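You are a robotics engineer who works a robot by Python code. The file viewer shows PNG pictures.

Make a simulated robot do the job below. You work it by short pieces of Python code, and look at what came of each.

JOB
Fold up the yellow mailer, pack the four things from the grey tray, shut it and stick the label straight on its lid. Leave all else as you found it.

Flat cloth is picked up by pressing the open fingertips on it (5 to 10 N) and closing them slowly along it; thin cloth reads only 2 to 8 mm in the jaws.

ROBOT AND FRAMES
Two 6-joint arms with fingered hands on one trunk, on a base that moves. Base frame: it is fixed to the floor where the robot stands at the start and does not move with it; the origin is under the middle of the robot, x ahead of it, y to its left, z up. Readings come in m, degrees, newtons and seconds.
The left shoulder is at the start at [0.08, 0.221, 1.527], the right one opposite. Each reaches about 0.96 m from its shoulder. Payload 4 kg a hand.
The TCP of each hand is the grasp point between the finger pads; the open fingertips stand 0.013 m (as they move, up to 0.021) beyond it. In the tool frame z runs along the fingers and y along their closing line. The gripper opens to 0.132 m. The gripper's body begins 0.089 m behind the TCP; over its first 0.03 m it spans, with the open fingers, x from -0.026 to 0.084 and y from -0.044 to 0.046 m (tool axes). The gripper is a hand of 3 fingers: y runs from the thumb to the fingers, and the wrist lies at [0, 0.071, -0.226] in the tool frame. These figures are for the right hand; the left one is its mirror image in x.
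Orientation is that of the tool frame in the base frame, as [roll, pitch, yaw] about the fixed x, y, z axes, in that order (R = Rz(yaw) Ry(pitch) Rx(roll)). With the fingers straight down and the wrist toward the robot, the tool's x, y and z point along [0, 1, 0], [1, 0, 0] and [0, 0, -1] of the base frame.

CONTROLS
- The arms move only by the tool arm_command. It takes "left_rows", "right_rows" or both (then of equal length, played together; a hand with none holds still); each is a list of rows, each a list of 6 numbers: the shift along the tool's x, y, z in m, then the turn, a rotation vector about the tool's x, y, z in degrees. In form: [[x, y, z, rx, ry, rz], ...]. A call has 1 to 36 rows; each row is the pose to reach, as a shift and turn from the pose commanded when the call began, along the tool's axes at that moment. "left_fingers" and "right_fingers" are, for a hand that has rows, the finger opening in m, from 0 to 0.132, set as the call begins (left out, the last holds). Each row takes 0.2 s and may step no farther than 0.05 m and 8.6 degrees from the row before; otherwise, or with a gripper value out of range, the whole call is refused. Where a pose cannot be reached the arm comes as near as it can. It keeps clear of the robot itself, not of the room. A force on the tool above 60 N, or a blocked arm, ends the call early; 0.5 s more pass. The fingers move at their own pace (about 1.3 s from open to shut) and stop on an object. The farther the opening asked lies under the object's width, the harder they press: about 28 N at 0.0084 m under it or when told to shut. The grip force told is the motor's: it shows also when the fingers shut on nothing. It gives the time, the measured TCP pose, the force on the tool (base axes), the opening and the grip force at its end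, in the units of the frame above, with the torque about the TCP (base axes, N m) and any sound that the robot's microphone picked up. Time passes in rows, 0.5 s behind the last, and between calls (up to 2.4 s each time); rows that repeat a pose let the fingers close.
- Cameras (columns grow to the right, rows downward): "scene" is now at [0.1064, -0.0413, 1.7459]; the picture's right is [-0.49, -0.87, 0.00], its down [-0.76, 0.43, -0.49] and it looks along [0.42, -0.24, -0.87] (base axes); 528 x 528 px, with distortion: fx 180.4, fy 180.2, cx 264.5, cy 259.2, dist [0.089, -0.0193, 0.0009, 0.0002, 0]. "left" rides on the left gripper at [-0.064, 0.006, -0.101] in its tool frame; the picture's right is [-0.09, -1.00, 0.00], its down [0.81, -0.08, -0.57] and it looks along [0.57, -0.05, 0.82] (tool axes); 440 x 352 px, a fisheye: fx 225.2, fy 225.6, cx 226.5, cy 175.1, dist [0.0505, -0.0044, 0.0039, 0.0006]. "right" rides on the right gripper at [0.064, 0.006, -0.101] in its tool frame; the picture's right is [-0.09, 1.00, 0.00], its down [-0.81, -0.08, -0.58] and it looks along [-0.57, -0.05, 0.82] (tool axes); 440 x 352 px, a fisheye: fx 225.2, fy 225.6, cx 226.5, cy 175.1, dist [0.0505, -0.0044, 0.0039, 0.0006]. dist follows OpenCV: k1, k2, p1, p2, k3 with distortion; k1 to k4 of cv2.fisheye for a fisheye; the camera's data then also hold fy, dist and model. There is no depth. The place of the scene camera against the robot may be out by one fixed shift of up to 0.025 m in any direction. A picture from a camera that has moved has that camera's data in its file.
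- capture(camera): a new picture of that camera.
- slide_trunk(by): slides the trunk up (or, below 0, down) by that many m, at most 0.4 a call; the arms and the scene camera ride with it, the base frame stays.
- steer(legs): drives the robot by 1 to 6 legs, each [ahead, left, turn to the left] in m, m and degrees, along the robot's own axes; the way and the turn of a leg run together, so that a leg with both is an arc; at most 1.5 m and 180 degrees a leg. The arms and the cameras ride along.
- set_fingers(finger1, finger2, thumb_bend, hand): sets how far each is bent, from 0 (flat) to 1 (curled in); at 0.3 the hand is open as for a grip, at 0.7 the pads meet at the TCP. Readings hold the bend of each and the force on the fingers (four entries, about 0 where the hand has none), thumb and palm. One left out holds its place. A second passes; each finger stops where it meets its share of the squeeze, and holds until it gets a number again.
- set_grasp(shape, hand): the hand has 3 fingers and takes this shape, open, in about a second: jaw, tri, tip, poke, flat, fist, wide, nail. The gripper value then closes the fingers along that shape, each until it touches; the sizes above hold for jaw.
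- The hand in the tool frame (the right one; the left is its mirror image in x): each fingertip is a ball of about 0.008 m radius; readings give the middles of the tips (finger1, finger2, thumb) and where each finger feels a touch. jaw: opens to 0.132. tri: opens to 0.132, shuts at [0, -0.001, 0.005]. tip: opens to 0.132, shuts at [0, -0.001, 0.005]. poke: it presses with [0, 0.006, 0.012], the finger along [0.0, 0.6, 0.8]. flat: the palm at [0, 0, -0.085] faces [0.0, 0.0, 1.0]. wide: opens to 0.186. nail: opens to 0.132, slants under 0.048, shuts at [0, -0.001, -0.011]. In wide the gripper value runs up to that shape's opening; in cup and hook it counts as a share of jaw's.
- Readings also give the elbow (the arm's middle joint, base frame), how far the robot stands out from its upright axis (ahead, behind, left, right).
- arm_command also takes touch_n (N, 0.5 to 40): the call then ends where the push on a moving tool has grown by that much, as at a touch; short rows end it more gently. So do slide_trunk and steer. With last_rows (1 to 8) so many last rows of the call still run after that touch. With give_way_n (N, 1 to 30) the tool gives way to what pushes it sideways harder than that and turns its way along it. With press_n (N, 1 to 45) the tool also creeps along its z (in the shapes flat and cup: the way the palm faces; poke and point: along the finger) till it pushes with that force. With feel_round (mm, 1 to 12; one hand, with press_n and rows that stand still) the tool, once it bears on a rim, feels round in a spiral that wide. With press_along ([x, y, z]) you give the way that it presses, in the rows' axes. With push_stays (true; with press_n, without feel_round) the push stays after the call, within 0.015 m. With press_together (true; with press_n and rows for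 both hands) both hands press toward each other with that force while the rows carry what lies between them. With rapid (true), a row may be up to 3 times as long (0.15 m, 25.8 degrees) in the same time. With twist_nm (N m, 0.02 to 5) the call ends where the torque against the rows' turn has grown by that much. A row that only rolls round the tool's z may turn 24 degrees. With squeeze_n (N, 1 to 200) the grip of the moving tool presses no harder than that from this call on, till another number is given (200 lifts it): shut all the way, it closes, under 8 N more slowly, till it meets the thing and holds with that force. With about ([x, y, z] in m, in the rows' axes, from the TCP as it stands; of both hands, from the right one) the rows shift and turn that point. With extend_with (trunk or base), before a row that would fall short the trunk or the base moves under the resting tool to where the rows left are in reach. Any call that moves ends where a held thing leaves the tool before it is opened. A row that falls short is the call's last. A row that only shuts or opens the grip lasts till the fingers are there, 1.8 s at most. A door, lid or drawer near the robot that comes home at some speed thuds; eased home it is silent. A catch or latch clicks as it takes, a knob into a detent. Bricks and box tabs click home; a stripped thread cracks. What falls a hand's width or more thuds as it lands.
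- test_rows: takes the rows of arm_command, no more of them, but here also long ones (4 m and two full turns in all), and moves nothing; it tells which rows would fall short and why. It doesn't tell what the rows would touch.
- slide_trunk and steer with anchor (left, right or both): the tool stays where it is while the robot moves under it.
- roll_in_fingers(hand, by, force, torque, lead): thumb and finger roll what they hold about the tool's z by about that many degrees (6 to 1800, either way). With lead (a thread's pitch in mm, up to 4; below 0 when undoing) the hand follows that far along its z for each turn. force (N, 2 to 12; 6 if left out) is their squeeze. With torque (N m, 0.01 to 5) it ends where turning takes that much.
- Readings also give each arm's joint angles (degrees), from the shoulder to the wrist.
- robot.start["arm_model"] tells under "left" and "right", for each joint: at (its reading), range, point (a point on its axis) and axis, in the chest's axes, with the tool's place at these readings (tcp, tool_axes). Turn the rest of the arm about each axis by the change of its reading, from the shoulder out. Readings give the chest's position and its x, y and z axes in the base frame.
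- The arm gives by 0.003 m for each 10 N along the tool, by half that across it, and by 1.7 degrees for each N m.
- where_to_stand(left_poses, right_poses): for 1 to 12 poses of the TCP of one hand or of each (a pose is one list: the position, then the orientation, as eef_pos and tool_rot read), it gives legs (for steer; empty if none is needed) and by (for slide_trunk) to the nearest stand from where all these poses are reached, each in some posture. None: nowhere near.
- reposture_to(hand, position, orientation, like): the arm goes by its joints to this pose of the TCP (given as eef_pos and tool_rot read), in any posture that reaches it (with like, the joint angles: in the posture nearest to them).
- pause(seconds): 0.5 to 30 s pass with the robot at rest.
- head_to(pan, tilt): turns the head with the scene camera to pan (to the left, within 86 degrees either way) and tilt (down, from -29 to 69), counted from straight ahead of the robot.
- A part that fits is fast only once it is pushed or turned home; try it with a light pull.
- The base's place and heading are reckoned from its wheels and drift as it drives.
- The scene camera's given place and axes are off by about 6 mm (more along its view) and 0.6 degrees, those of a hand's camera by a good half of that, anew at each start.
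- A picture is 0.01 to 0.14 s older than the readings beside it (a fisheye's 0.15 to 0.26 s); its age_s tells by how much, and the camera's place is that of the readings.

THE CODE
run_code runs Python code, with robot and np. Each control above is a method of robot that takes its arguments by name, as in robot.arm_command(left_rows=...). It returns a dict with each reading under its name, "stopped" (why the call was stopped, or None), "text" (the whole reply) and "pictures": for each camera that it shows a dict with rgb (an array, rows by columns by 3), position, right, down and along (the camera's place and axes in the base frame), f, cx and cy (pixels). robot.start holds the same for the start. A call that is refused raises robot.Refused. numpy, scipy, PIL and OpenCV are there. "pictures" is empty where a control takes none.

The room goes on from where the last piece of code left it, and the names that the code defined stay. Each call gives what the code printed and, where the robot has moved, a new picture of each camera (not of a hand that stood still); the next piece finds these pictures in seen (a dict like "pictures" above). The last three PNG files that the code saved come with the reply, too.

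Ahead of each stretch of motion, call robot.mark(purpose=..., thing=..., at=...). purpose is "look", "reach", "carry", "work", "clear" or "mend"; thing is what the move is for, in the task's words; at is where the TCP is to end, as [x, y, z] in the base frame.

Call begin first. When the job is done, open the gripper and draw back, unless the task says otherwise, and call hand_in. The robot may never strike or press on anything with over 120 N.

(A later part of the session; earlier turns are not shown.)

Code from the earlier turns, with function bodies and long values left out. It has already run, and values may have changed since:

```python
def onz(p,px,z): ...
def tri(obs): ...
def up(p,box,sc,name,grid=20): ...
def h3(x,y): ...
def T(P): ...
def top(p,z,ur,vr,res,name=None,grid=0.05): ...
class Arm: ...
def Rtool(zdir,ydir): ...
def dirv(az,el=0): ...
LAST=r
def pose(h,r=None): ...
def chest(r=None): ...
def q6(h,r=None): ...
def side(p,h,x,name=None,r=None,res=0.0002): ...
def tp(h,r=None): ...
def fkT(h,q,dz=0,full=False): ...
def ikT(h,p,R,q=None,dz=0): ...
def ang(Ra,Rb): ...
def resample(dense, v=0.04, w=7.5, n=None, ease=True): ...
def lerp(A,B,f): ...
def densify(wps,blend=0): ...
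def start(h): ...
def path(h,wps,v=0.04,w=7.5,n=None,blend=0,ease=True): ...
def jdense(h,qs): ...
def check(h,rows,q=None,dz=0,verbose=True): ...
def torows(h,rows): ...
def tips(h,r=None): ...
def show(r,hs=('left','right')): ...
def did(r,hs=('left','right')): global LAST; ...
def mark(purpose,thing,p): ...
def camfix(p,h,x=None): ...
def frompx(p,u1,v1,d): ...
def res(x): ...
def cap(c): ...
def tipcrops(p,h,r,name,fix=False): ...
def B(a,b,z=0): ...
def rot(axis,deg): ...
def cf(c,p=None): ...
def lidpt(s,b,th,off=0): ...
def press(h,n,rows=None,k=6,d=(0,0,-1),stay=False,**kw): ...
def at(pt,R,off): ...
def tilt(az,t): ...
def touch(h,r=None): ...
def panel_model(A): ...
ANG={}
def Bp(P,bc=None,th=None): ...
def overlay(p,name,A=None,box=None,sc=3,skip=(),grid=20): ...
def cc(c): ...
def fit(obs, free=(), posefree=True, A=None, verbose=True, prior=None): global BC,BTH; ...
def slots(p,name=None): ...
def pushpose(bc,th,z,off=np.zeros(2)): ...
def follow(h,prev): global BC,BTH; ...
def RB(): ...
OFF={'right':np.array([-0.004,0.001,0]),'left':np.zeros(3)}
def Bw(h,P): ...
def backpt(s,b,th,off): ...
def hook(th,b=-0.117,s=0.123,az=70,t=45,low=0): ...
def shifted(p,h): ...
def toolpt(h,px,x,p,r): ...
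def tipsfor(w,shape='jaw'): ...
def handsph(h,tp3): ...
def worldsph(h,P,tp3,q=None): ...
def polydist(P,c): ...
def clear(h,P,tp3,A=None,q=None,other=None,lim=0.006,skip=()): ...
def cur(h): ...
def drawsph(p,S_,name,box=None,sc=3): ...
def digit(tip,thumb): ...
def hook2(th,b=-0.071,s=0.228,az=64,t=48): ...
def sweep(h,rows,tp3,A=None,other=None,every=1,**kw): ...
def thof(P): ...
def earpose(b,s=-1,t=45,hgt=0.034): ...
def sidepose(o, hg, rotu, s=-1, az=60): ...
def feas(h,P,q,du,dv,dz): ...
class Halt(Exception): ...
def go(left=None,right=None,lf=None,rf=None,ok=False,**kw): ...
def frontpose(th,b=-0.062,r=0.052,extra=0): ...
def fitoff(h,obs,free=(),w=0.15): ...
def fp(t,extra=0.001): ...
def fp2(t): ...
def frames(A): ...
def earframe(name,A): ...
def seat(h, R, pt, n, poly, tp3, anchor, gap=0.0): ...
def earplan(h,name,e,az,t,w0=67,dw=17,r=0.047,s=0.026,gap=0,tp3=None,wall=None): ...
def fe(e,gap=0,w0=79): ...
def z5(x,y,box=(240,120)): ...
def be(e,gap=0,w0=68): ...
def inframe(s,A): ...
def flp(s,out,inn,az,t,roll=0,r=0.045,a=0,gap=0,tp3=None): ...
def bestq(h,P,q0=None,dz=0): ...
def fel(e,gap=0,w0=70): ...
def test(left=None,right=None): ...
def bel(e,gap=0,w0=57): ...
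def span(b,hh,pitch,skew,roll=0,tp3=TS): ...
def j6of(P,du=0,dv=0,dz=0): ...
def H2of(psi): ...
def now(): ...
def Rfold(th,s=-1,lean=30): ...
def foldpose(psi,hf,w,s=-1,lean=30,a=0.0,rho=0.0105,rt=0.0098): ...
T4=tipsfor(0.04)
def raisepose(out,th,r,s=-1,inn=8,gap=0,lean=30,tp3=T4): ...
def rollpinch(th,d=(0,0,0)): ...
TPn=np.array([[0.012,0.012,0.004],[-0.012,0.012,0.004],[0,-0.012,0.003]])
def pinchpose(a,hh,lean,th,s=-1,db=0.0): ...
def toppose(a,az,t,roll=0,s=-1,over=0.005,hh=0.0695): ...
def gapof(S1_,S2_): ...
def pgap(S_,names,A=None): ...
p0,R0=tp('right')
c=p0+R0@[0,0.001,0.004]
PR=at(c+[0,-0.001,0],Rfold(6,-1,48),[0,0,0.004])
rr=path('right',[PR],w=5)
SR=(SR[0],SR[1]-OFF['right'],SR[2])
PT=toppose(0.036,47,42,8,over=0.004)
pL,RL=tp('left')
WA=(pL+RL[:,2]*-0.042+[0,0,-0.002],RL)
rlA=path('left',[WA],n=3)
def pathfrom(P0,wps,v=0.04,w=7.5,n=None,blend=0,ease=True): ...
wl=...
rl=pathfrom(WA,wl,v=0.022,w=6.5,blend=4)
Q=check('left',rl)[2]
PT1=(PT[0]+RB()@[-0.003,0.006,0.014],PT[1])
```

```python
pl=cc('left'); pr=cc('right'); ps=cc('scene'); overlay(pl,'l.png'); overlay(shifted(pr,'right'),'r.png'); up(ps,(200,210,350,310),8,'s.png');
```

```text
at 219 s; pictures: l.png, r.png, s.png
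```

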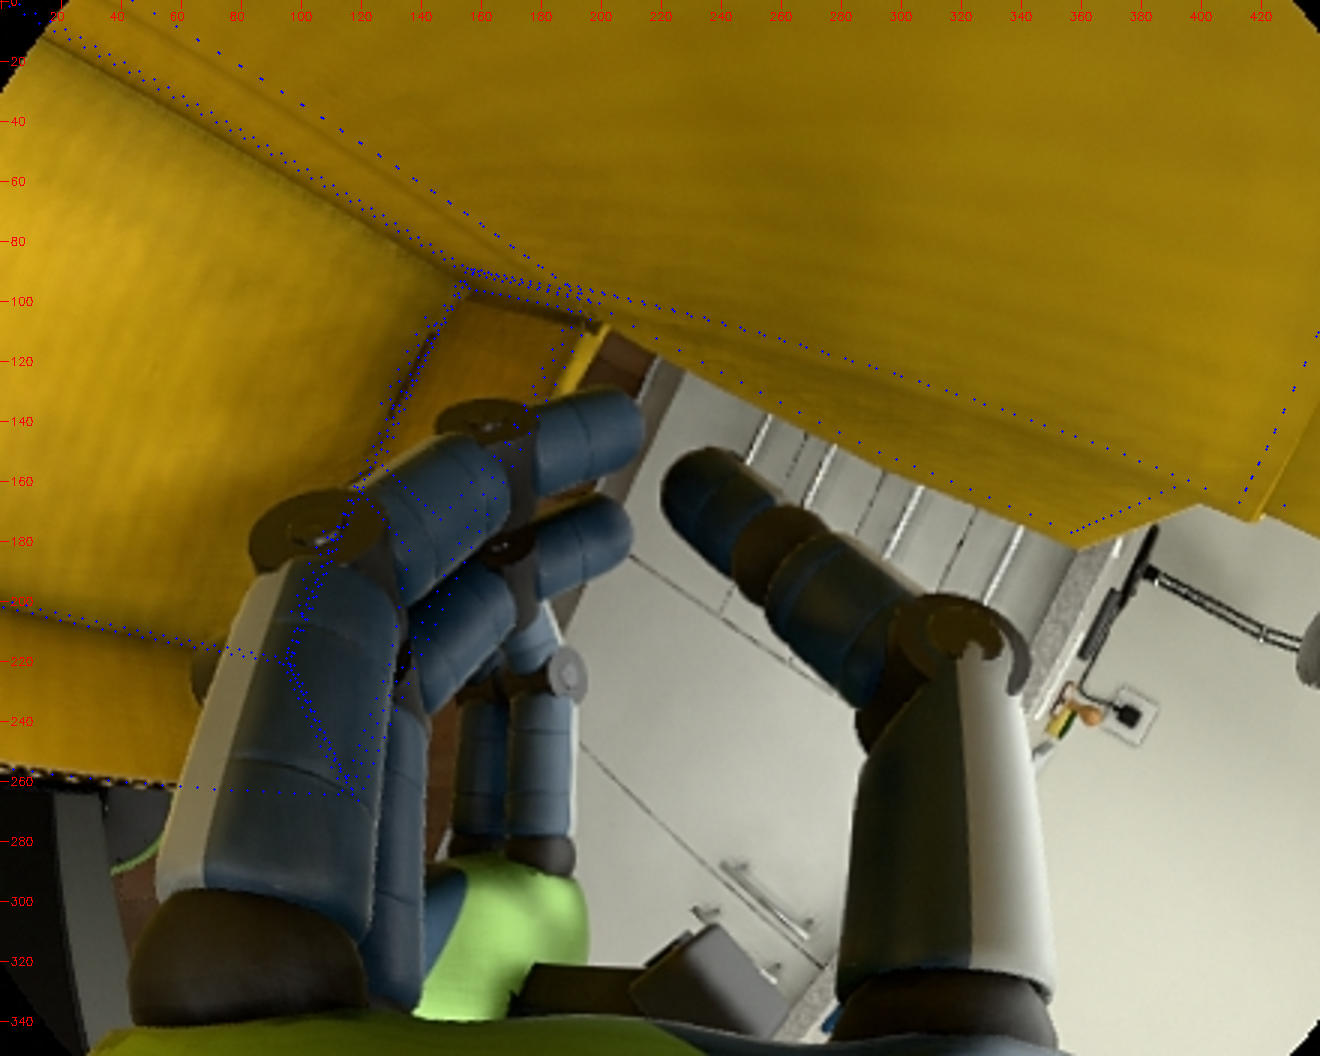

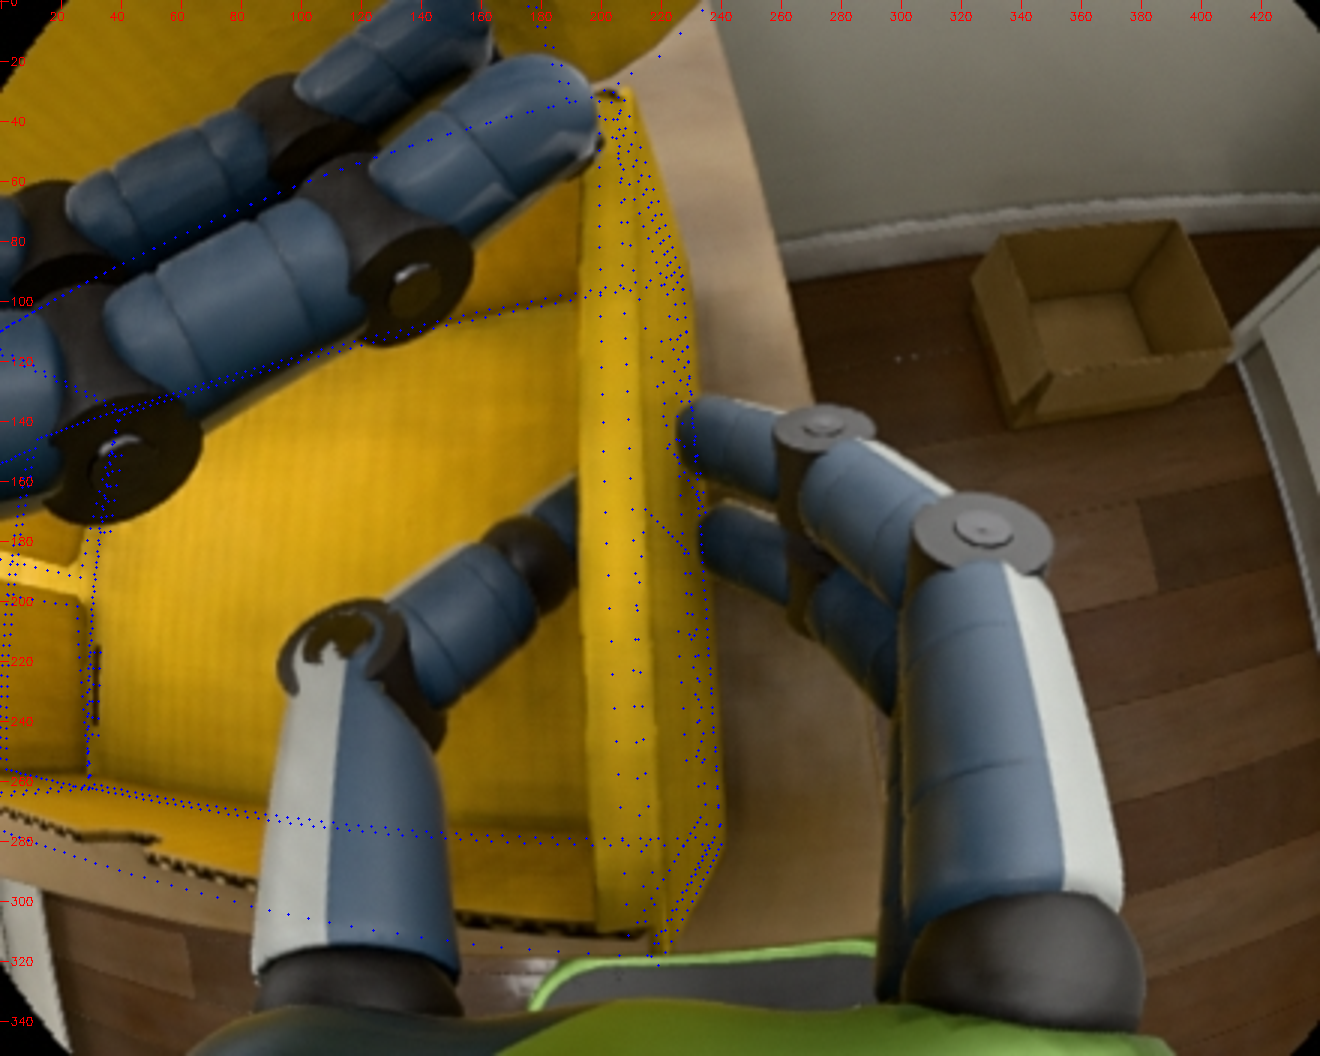

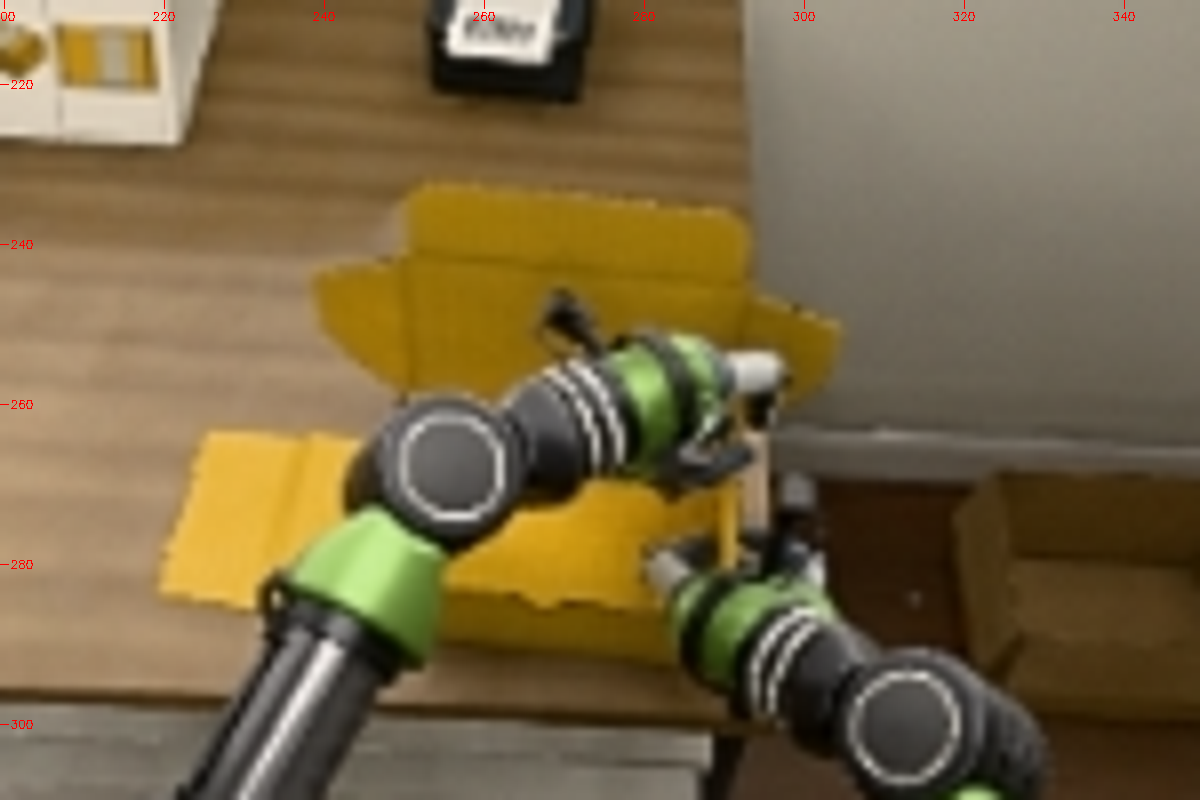

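```python
pL,RL=tp('left'); PD=(pL+[0.001,-0.003,-0.013],RL)
mark('work','tabs of the right side wall',PD[0]+[0,0,-0.004])
go(left=path('left',[PD],n=3))
r=press('left',16,k=8,ok=True); show(LAST,('right',)); print(touch('left'))
```

```text
t 219.8 stopped: None
  > left joints allow a turn about the tool's z of: [310.0, -20.0]
  left p [ 0.6466 -0.1834  0.8953] z [ 0.42 -0.52 -0.74] y [-0.35  0.66 -0.67] F [ 0.1 -0.2  0.3] w 0.0034 ff [0.1, 0.0, 0.0, 0.1, 0.0, 0.0] q [-22.   5.  91.  67. -35. 106.]
     tips [[0.6556, -0.1725, 0.8861], [0.6352, -0.1861, 0.8839], [0.6524, -0.1931, 0.8992]]
t 222.1 stopped: None
  > left joints allow a turn about the tool's z of: [310.0, -20.0]
  > heard: click, click
  left p [ 0.6456 -0.1821  0.8814] z [ 0.42 -0.53 -0.74] y [-0.35  0.66 -0.67] F [-3.8  2.7 19.7] w 0.0031 ff [1.7, 17.5, 0.0, 0.0, 0.1, 0.0] q [-22.   5.  89.  70. -35. 103.]
     tips [[0.6546, -0.1713, 0.8722], [0.6357, -0.1873, 0.8741], [0.6515, -0.1918, 0.8853]]
t 222.1 stopped: None
  > left joints allow a turn about the tool's z of: [310.0, -20.0]
  > heard: click, click
  right p [ 0.6057 -0.1794  0.8309] z [ 0.75  0.01 -0.66] y [-0.08 -0.99 -0.1 ] F [ 0.7 -3.1 -0.3] w 0.0097 ff [3.8, 3.1, 0.0, 0.1, 4.8, 0.0] q [-10. -12. 102.  52. -45.  63.]
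     tips [[0.6171, -0.1914, 0.8353], [0.6001, -0.1886, 0.8177], [0.6087, -0.1669, 0.8306]]
[([0.6545, -0.1794, 0.866], [-0.0075, 0.0089, 0.0137]), ([0.63, -0.1777, 0.8655], [0.0122, 0.0189, 0.0029]), None]
at 222 s; pictures: scene, left
```

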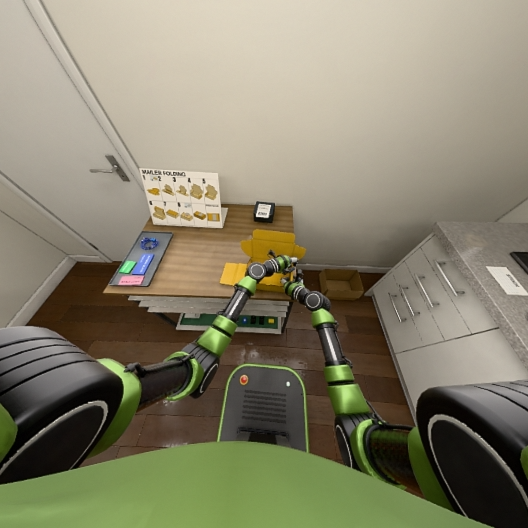

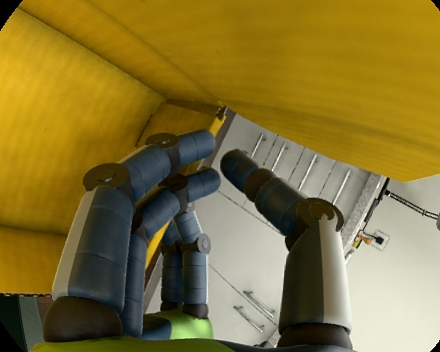

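```python
ANG.update(back=88,front=89,inR=180,outR=90,fearR=90,bearR=90)
print(digit(T4[0],False).round(4),digit(T4[2],True).round(4))
def scoop(b,hh,th=38,lean=12,a=0): return at(Bw('left',[a,b,hh]),Rfold(th,1,lean),[0,T4[0,1],T4[0,2]])
for th in (30,36,42):
  for lean in (8,16):
    P=scoop(0.224,0.0115,th,lean); q=bestq('left',P); print(th,lean,q.round(),{k:v for k,v in clear('left',P,T4,q=q,lim=0.05,skip=[k for k in panel_model(ANG)]).items()})
```

```text
[[ 0.012   0.029  -0.0875]
 [ 0.012   0.0527 -0.0446]
 [ 0.012   0.0424 -0.0138]
 [ 0.012   0.0283  0.005 ]] [[ 0.     -0.031  -0.088 ]
 [ 0.     -0.0541 -0.0448]
 [ 0.     -0.0288  0.004 ]]
30 8 [  20.   18.   69.   69. -104.   75.] {'f1m-table': 6, 'thm-table': 40, 'f1t-table': 5, 'f1p-table': 39, 'f2m-table': 9, 'tht-table': 35, 'f2t-table': 7, 'f2p-table': 42}
30 16 [  21.   13.   75.   71. -100.   71.] {'f1m-table': 4, 'thm-table': 40, 'f1t-table': 3, 'f1p-table': 36, 'f2m-table': 10, 'tht-table': 35, 'f2t-table': 9, 'f2p-table': 42}
36 8 [  22.   20.   64.   74. -106.   73.] {'f1m-table': 6, 'thm-table': 45, 'f1t-table': 5, 'f1p-table': 34, 'f2m-table': 8, 'tht-table': 40, 'f2t-table': 7, 'f2p-table': 37}
36 16 [  23.   15.   70.   76. -102.   69.] {'f1m-table': 4, 'thm-table': 45, 'f1t-table': 3, 'f1p-table': 31, 'f2m-table': 9, 'tht-table': 40, 'f2t-table': 9, 'f2p-table': 37}
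42 8 [  23.   22.   57.   78. -108.   70.] {'f1m-table': 5, 'thm-table': 49, 'f1t-table': 5, 'f1p-table': 29, 'f2m-table': 8, 'tht-table': 45, 'f2t-table': 7, 'f2p-table': 31}
42 16 [  24.   17.   64.   81. -103.   67.] {'f1m-table': 4, 'thm-table': 49, 'f1t-table': 4, 'f1p-table': 26, 'f2m-table': 9, 'tht-table': 45, 'f2t-table': 8, 'f2p-table': 31}
at 222 s; pictures: none, as the robot has not moved
```

```python
SC0=scoop(0.262,0.0135,42,14); SC1=scoop(0.224,0.012,42,14)
pL,RL=start('left'); pL=tp('left')[0]
wl=[(pL+[-0.006,0.012,0.03],RL),(B(-0.005,0.0,0.125),lerp((pL,RL),SC0,0.25)[1]),(B(-0.012,0.17,0.12),lerp((pL,RL),SC0,0.7)[1]),(SC0[0]+[0,0.004,0.03],SC0[1]),SC0]
rl=path('left',wl,v=0.032,w=6.5,blend=4); print(len(rl))
SR=cur('right'); sweep('left',rl,T4,other=SR,lim=0.01); test(left=rl)
piv=Bw('right',[0,-0.108,-0.0025]); ax=RB()[:,0]; pR,RR=tp('right')
def tipbox(t,d=0.0015): M=rot(ax,t); return (piv+M@(pR-piv)-[0,0,d],M@RR)
print(tipbox(5.5)[0]-pR)
```

```text
15
left rows 15 err 0.0000 margin 6 jump 9 q end [  28.   22.   58.   79. -108.   66.]
    0 {'f1t-bearR': 8, 'f1m-outR': 7, 'f1t-outR': 3, 'f1m-inR': 3, 'f1t-inR': -1, 'OTHER f1m-thp': 13}
    1 {'OTHER f1m-thp': 23}
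    14 {'f1m-table': 6, 'f1t-table': 6}
every row is in reach
left fingertips at the last pose, as now bent (base frame): [[0.671, -0.054, 0.828], [0.647, -0.051, 0.828], [0.654, -0.065, 0.841]]
[-0.0002 -0.003  -0.0015]
at 222 s; pictures: scene
```

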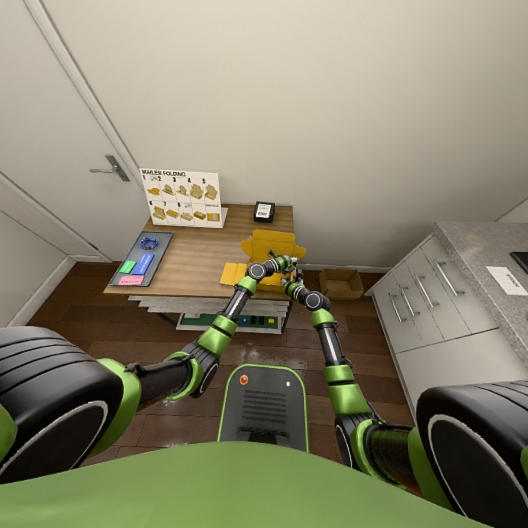

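```python
SC0=scoop(0.264,0.021,42,14)
mark('reach','left side wall of the mailer',SC0[0])
go(left=path('left',[(pL+[-0.002,0.004,0.018],RL),(pL+[-0.008,0.025,0.035],RL)],n=4),ok=True)
wl=[(B(-0.005,0.0,0.125),lerp((pL,RL),SC0,0.25)[1]),(B(-0.012,0.17,0.12),lerp((pL,RL),SC0,0.7)[1]),(SC0[0]+[0,0.004,0.03],SC0[1]),SC0]
rl=path('left',wl,v=0.034,w=6.5,blend=4); n=len(rl)
pR,RR=tp('right')
rr=[(pR,RR)]*(n-7)+[tipbox(5.8*f,0.002*min(1,3*f)) for f in (0.1,0.25,0.45,0.65,0.85,1,1)]
go(left=rl,right=rr,lf=0.04,rf=0.0,squeeze_n=18,ok=True)
```

```text
t 223.6 stopped: None
  > left joints allow a turn about the tool's z of: [310.0, -20.0]
  left p [ 0.6373 -0.1548  0.9137] z [ 0.42 -0.52 -0.74] y [-0.35  0.66 -0.66] F [-0.1  0.4  0.1] w 0.0041 ff [0.0, 0.0, 0.0, 0.0, 0.0, 0.1] q [-19.   2.  98.  65. -40. 110.]
     tips [[0.6463, -0.1439, 0.9045], [0.6258, -0.1571, 0.9014], [0.6432, -0.1645, 0.9175]]
t 226.9 stopped: None
  > left joints allow a turn about the tool's z of: [10.0, -100.0]
  > right joints allow a turn about the tool's z of: [40.0, -290.0]
  left p [0.638  0.1696 0.8469] z [ 0.19 -0.67 -0.72] y [ 0.06  0.74 -0.67] F [-0.6  1.3 -0.9] w 0.039 ff [0.0, 0.1, 0.1, 0.1, 0.0, 0.0] q [  28.   21.   60.   80. -109.   68.]
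     tips [[0.6523, 0.1887, 0.8267], [0.6278, 0.1862, 0.8228], [0.6369, 0.1457, 0.8634]]
  right p [ 0.6058 -0.1817  0.8311] z [ 0.75  0.07 -0.65] y [-0.08 -0.98 -0.2 ] F [-0.2 -1.   2. ] w 0.0082 ff [7.7, 9.2, 0.0, 0.1, 16.3, 0.0] q [ -7. -13. 100.  62. -45.  57.]
     tips [[0.617, -0.1934, 0.8344], [0.6003, -0.1895, 0.817], [0.6094, -0.17, 0.832]]
at 227 s; pictures: scene, right, left
```

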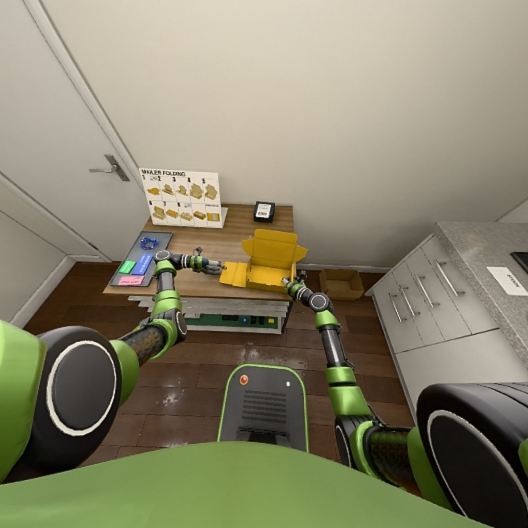

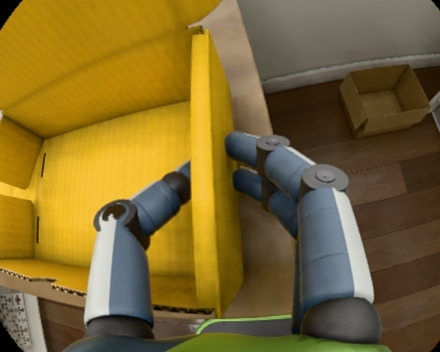

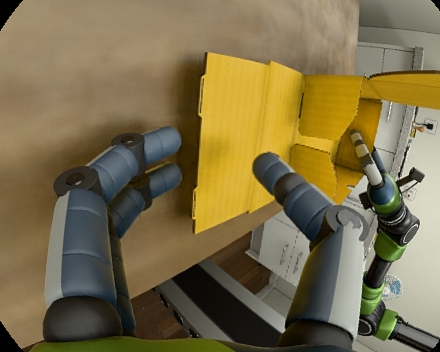

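```python
pl=cc('left'); pr=cc('right'); ps=cc('scene'); overlay(pl,'l.png'); overlay(shifted(pr,'right'),'r.png'); up(ps,(170,210,330,310),8,'s.png');
```

```text
at 227 s; pictures: l.png, r.png, s.png
```

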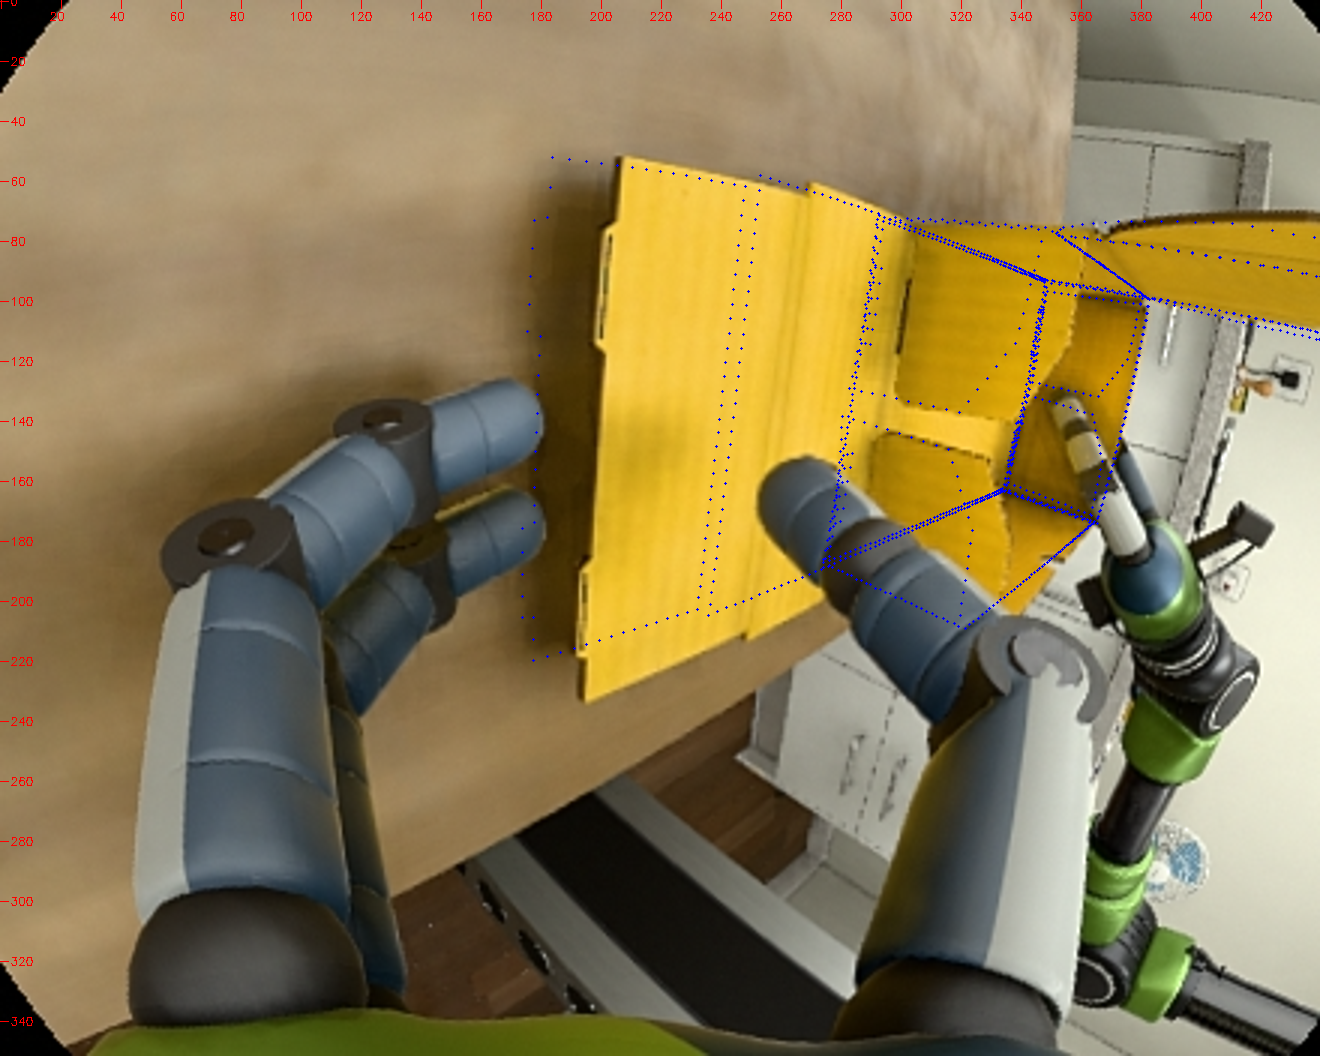

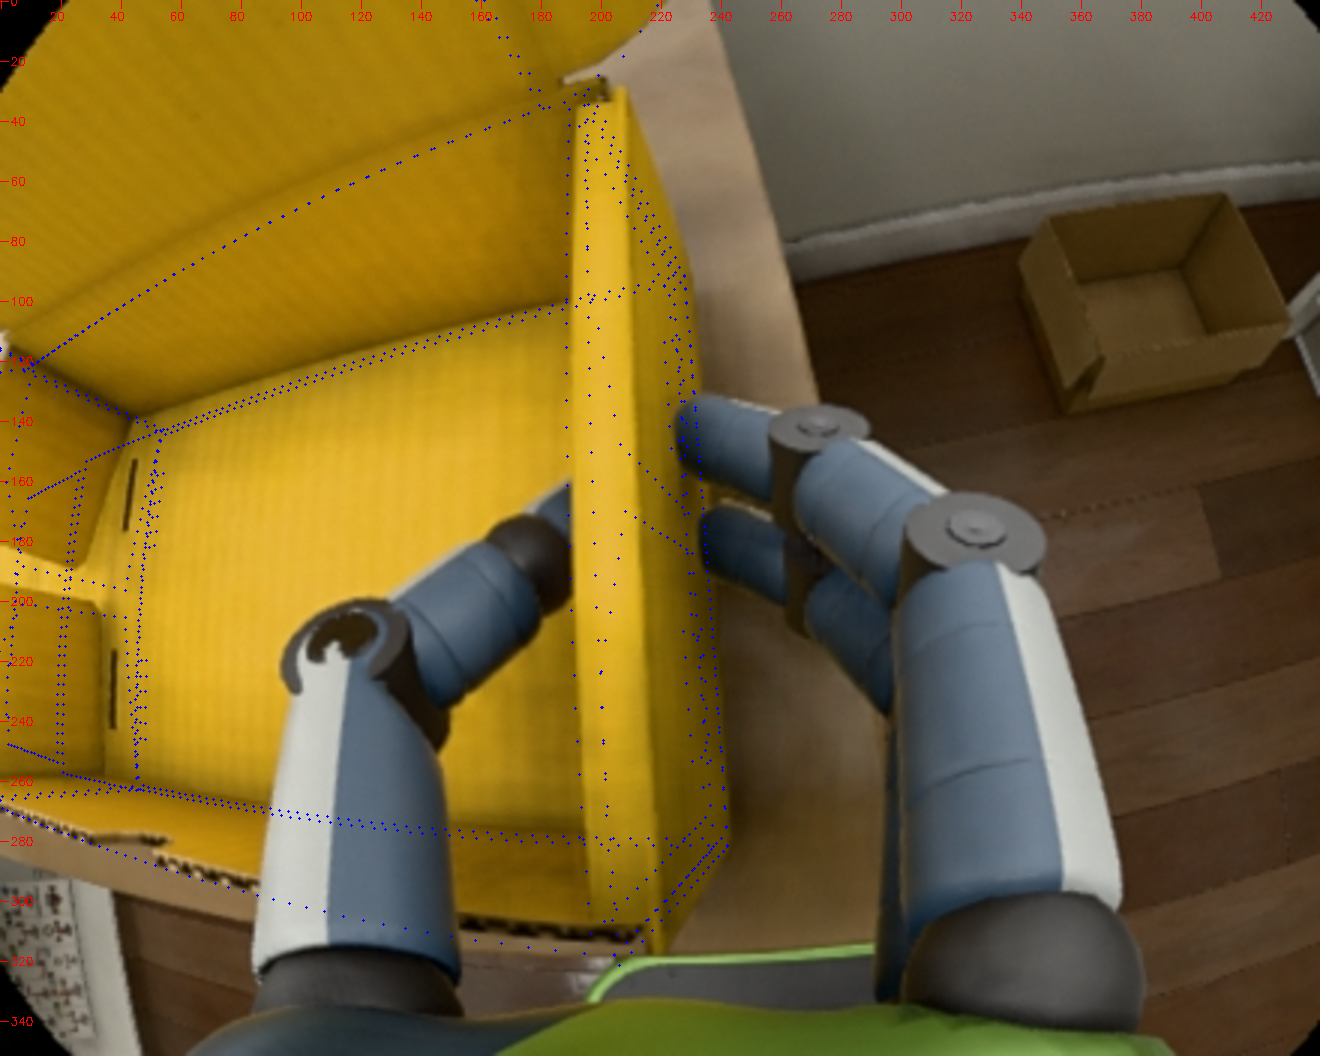

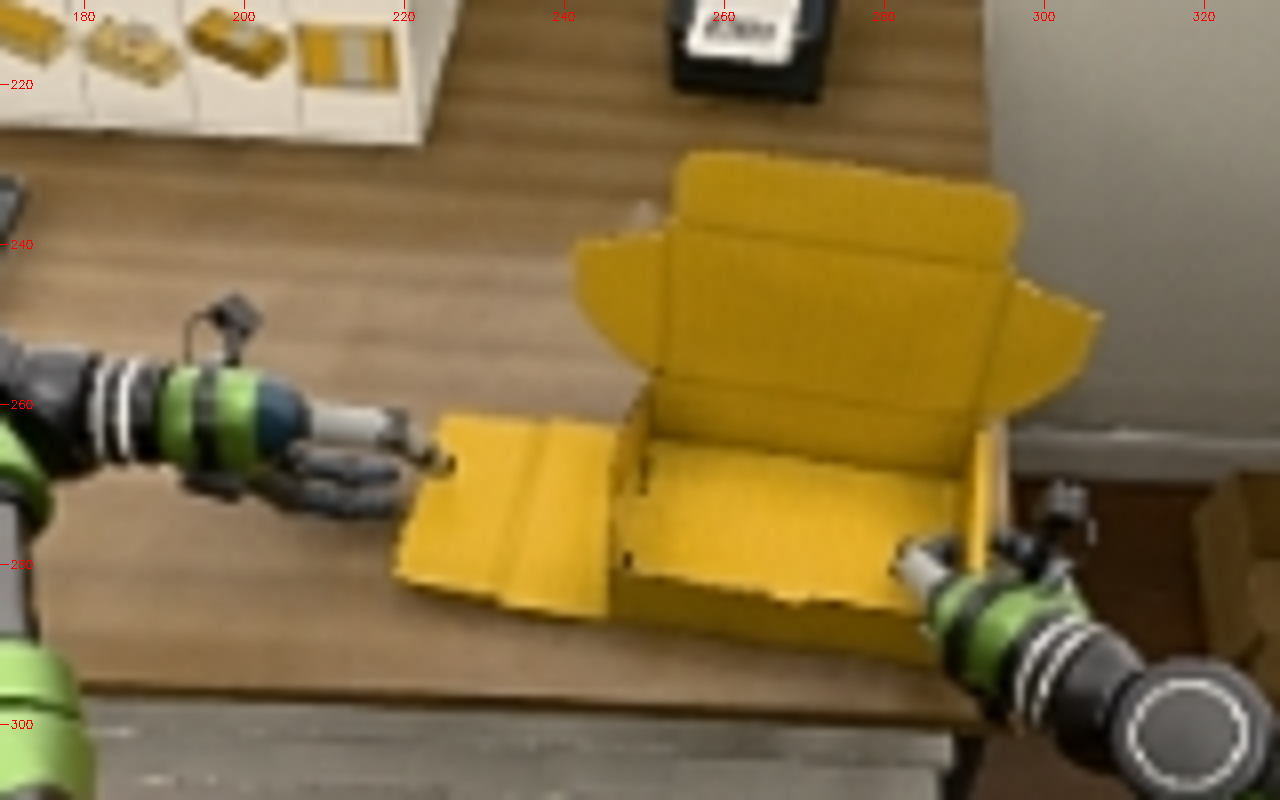

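```python
for z in (0.802,0.815,0.825,0.835):
    A_=T(onz(pl,[h3(622,157)],z)[0]);B_=T(onz(pl,[h3(586,701)],z)[0]); print(z,A_.round(4),B_.round(4),round(np.linalg.norm(A_-B_),4))
for px1,px2 in (((622,157),(220+440/8-55+0,210+415/8)),):
    pass
X,e=tri([(pl,h3(622,157)),(pr,(0,0))]) if False else (None,None)
print(Bp(panel_model(ANG)['inL'])[[1,10]])
```

```text
0.802 [0.7006 0.1412 0.802 ] [0.5554 0.1533 0.802 ] 0.1457
0.815 [0.6988 0.1516 0.815 ] [0.5683 0.1624 0.815 ] 0.1309
0.825 [0.6973 0.1596 0.825 ] [0.5782 0.1694 0.825 ] 0.1196
0.835 [0.6959 0.1675 0.835 ] [0.5881 0.1765 0.835 ] 0.1082
[[0.699  0.1601 0.802 ]
 [0.5774 0.1696 0.802 ]]
at 227 s; pictures: none, as the robot has not moved
```

```python
pR,RR=tp('right')
rr=[tipbox(3.2*f,0.0008) for f in (0.3,0.7,1)]
SC1=scoop(0.221,0.0125,42,14); SCa=scoop(0.256,0.0135,42,14)
rl=path('left',[SCa],n=4)+pathfrom(SCa,[SC1],n=4)
mark('reach','left side wall of the mailer',SC1[0]); go(left=rl,right=rr,ok=True)
```

```text
t 228.9 stopped: None
  > left joints allow a turn about the tool's z of: [20.0, -90.0]
  > right joints allow a turn about the tool's z of: [40.0, -290.0]
  left p [0.6335 0.1288 0.8361] z [ 0.19 -0.67 -0.72] y [ 0.06  0.74 -0.67] F [ 0.4  0.5 -0.2] w 0.039 ff [0.1, 0.1, 0.0, 0.0, 0.1, 0.1] q [  24.   17.   64.   80. -104.   68.]
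     tips [[0.6478, 0.1479, 0.8159], [0.6233, 0.1454, 0.812], [0.6324, 0.1049, 0.8526]]
  right p [ 0.6058 -0.1829  0.8303] z [ 0.75  0.11 -0.65] y [-0.08 -0.96 -0.26] F [-0.6 -0.7  4.9] w 0.0082 ff [7.8, 8.5, 0.0, 0.1, 16.6, 0.1] q [ -5. -13. 100.  67. -47.  54.]
     tips [[0.617, -0.1948, 0.8329], [0.6002, -0.1898, 0.8158], [0.6094, -0.1713, 0.8319]]
at 229 s; pictures: scene, right, left
```

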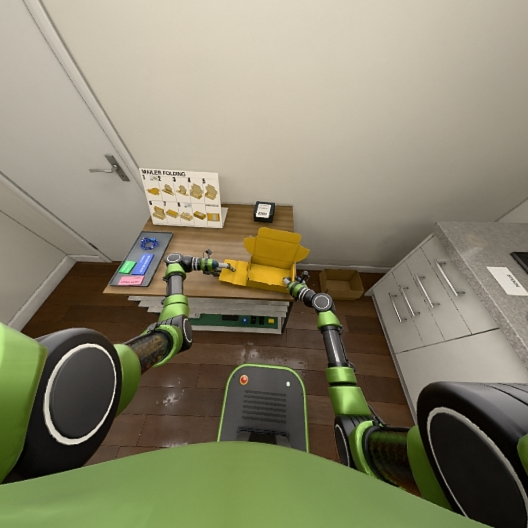

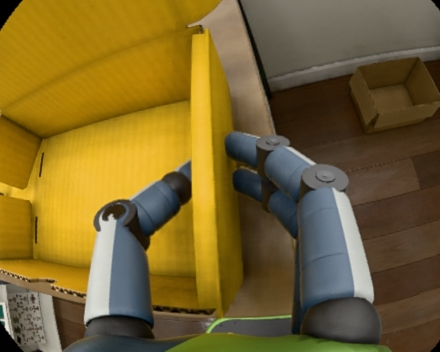

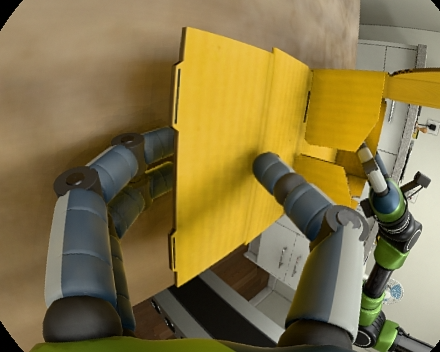

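```python
pl=cc('left'); up(pl,None,3,'l.png')
for w,bc,lean,th in ((0.085,-0.0685,16,-2),(0.075,-0.0735,16,-2),(0.095,-0.0635,16,0),(0.085,-0.0685,22,-3)):
    t3=tipsfor(w); P=at(Bw('right',[-0.003,bc,0.011]),Rfold(th,-1,lean),[0,0,0.004]); q=bestq('right',P)
    print(w,bc,lean,th,q.round(),(P[0]+t3@P[1].T-OFF['right']).round(4).tolist(),clear('right',P,t3,q=q,lim=0.008))
```

```text
0.085 -0.0685 16 -2 [-15.   5.  95.  33. -75. 100.] [[0.6191, -0.1936, 0.8171], [0.5961, -0.1921, 0.8105], [0.6153, -0.091, 0.8112]] {'thm-base': 4, 'tht-base': 0, 'f2t-base': 7, 'f1m-bearR': 8, 'f1t-bearR': 7, 'f2m-fearR': 8, 'f2t-fearR': 7, 'f1m-outR': 5, 'f1t-outR': 4, 'f1p-outR': 8, 'f2m-outR': 5, 'f2t-outR': 4, 'f2p-outR': 3, 'f1t-inR': 8, 'f2t-inR': 8, 'f2p-inR': 6, 'f2m-table': 8, 'tht-table': 4, 'f2t-table': 3}
0.075 -0.0735 16 -2 [-14.   4.  95.  33. -76.  99.] [[0.6191, -0.1936, 0.8169], [0.5961, -0.1921, 0.8103], [0.6145, -0.101, 0.8114]] {'thm-base': 4, 'tht-base': 0, 'f2t-base': 7, 'f1t-bearR': 7, 'f2t-fearR': 7, 'f1m-outR': 6, 'f1t-outR': 4, 'f2m-outR': 6, 'f2t-outR': 4, 'f2p-outR': 6, 'f1t-inR': 8, 'f2t-inR': 8, 'f2m-table': 7, 'tht-table': 4, 'f2t-table': 3}
0.095 -0.0635 16 0 [-14.   5.  95.  35. -74.  99.] [[0.6191, -0.1937, 0.8153], [0.5961, -0.1919, 0.8087], [0.6161, -0.081, 0.813]] {'thm-base': 6, 'tht-base': 2, 'f2t-base': 6, 'f1m-bearR': 7, 'f1t-bearR': 7, 'f2m-fearR': 7, 'f2t-fearR': 7, 'f2p-fearR': 7, 'f1m-outR': 5, 'f1t-outR': 4, 'f1p-outR': 5, 'f2m-outR': 5, 'f2t-outR': 4, 'f2p-outR': 1, 'f1t-inR': 8, 'f1p-inR': 8, 'f2t-inR': 8, 'f2p-inR': 3, 'f1t-table': 8, 'f2m-table': 6, 'tht-table': 6, 'f2t-table': 1}
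0.085 -0.0685 22 -3 [-16.   2.  97.  31. -70.  97.] [[0.6188, -0.1934, 0.8192], [0.5966, -0.1922, 0.8102], [0.6153, -0.0911, 0.8103]] {'thm-base': 3, 'tht-base': -1, 'f2t-base': 7, 'f1m-bearR': 7, 'f1t-bearR': 7, 'f2m-fearR': 8, 'f2t-fearR': 7, 'f2p-fearR': 7, 'f1m-outR': 5, 'f1t-outR': 4, 'f1p-outR': 7, 'f2m-outR': 5, 'f2t-outR': 5, 'f2p-outR': 1, 'f1t-inR': 8, 'f2p-inR': 3, 'thm-table': 7, 'f2m-table': 7, 'tht-table': 3, 'f2t-table': 3}
at 229 s; pictures: l.png
```

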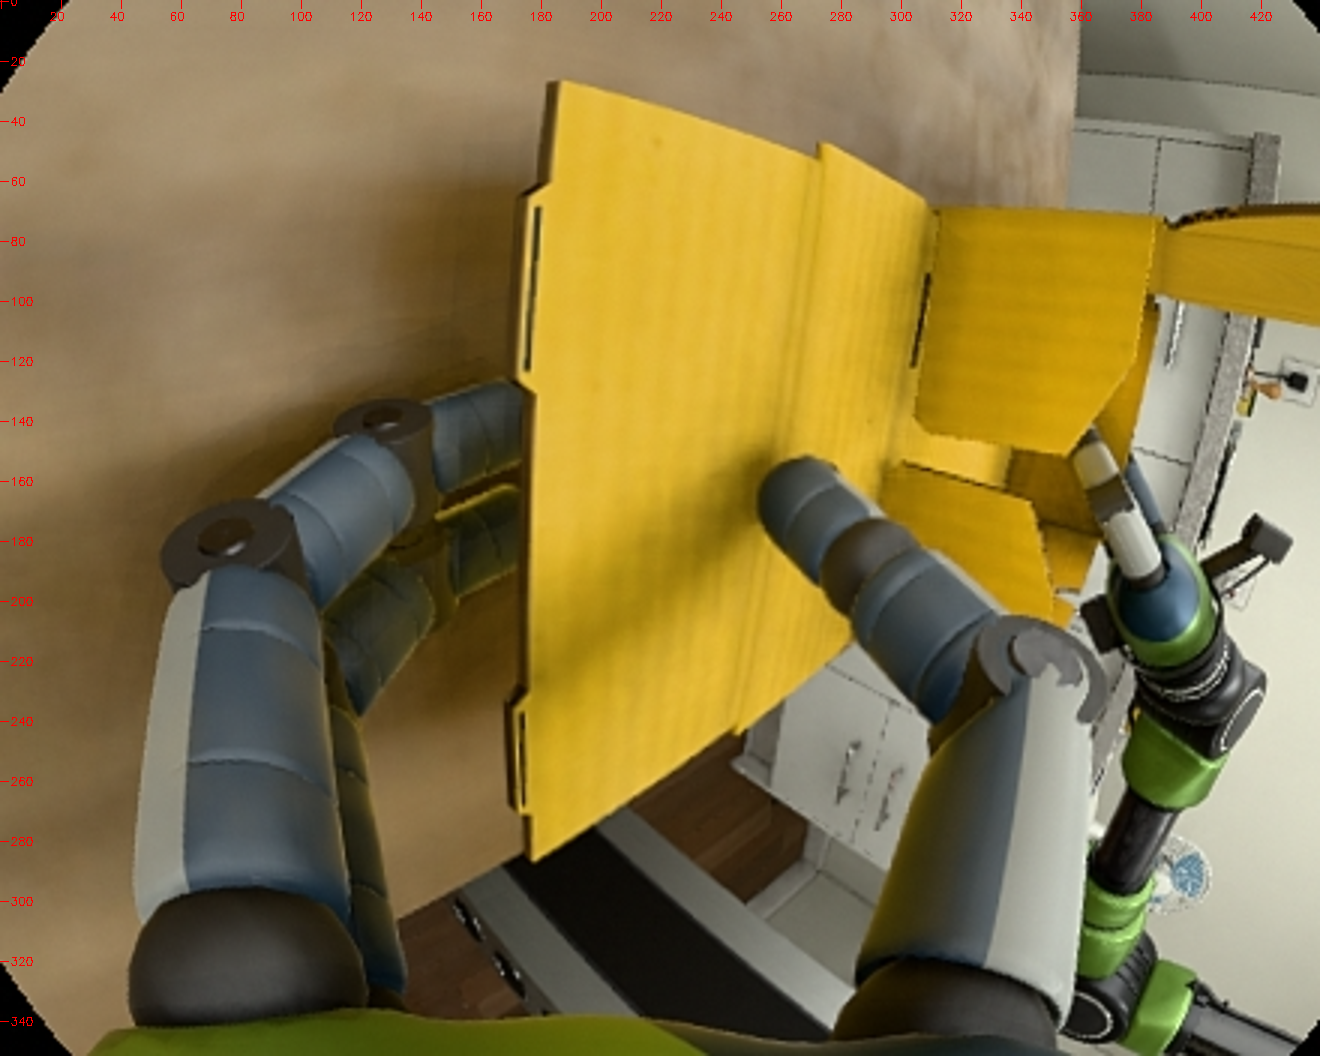

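```python
t3=tipsfor(0.085); HP=at(Bw('right',[-0.003,-0.0705,0.0165]),Rfold(-2.5,-1,16),[0,0,0.004])
pR,RR=tp('right')
rr=path('right',[(lerp((pR,RR),HP,0.45)[0]+[0,-0.006,0.003],lerp((pR,RR),HP,0.55)[1]),HP],v=0.02,w=6,blend=2); print(len(rr))
mark('reach','base of the mailer',HP[0]); go(right=rr,rf=0.085,squeeze_n=200,ok=True)
mark('work','base of the mailer',HP[0]); press('right',22,k=5,stay=True); show(LAST,('left',)); print(touch('right'))
```

```text
8
t 232.1 stopped: None
  > right joints allow a turn about the tool's z of: [60.0, -70.0]
  right p [ 0.6033 -0.1438  0.8206] z [ 0.27 -0.06 -0.96] y [-0.08 -1.    0.04] F [ 0.3 -1.1  1. ] w 0.0844 ff [0.0, 0.1, 0.1, 0.0, 1.4, 0.1] q [-15.   4.  96.  33. -76. 100.]
     tips [[0.6122, -0.1945, 0.8209], [0.5892, -0.1928, 0.8138], [0.6084, -0.0921, 0.8148]]
t 233.5 stopped: None
  > right joints allow a turn about the tool's z of: [60.0, -70.0]
  right p [ 0.6037 -0.1429  0.818 ] z [ 0.28 -0.03 -0.96] y [-0.07 -1.    0.01] F [-5.4 -2.7 21.9] w 0.0828 ff [0.0, 2.5, 0.0, 0.0, 19.4, 0.1] q [-14.   4.  95.  35. -75.  98.]
     tips [[0.6131, -0.1934, 0.817], [0.5901, -0.1918, 0.8098], [0.6082, -0.0922, 0.8138]]
t 233.5 stopped: None
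  > right joints allow a turn about the tool's z of: [60.0, -70.0]
  left p [0.632  0.1277 0.8361] z [ 0.19 -0.67 -0.72] y [ 0.06  0.74 -0.67] F [-0.9  0.1 -0.2] w 0.0394 ff [0.9, 0.0, 0.0, 0.1, 0.0, 0.1] q [  24.   18.   63.   80. -104.   68.]
     tips [[0.6468, 0.1454, 0.8153], [0.6219, 0.1444, 0.812], [0.6309, 0.1038, 0.8526]]
[None, ([0.5891, -0.1952, 0.8007], [-0.0157, 0.053, 0.0141]), ([0.6063, -0.087, 0.8036], [-0.0049, -0.0561, 0.0129])]
at 234 s; pictures: scene, right
```

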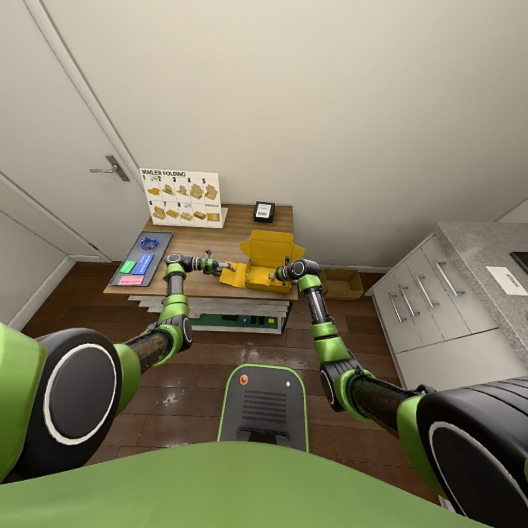

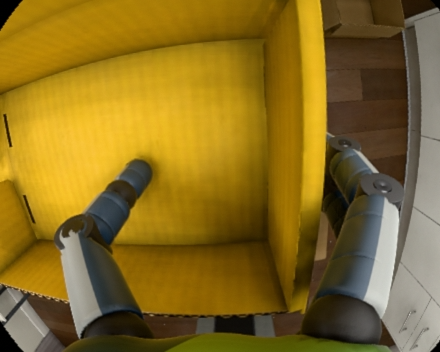

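```python
pl=cc('left'); pr=cc('right'); A=dict(ANG,outL=8,inL=2); overlay(pl,'l.png',A); overlay(shifted(pr,'right'),'r.png',A); o1=slots(pr)
```

```text
slotL1 [0.6591 0.0276 0.802 ] 55
slotL-1 [0.5899 0.0342 0.802 ] 54
at 234 s; pictures: l.png, r.png
```

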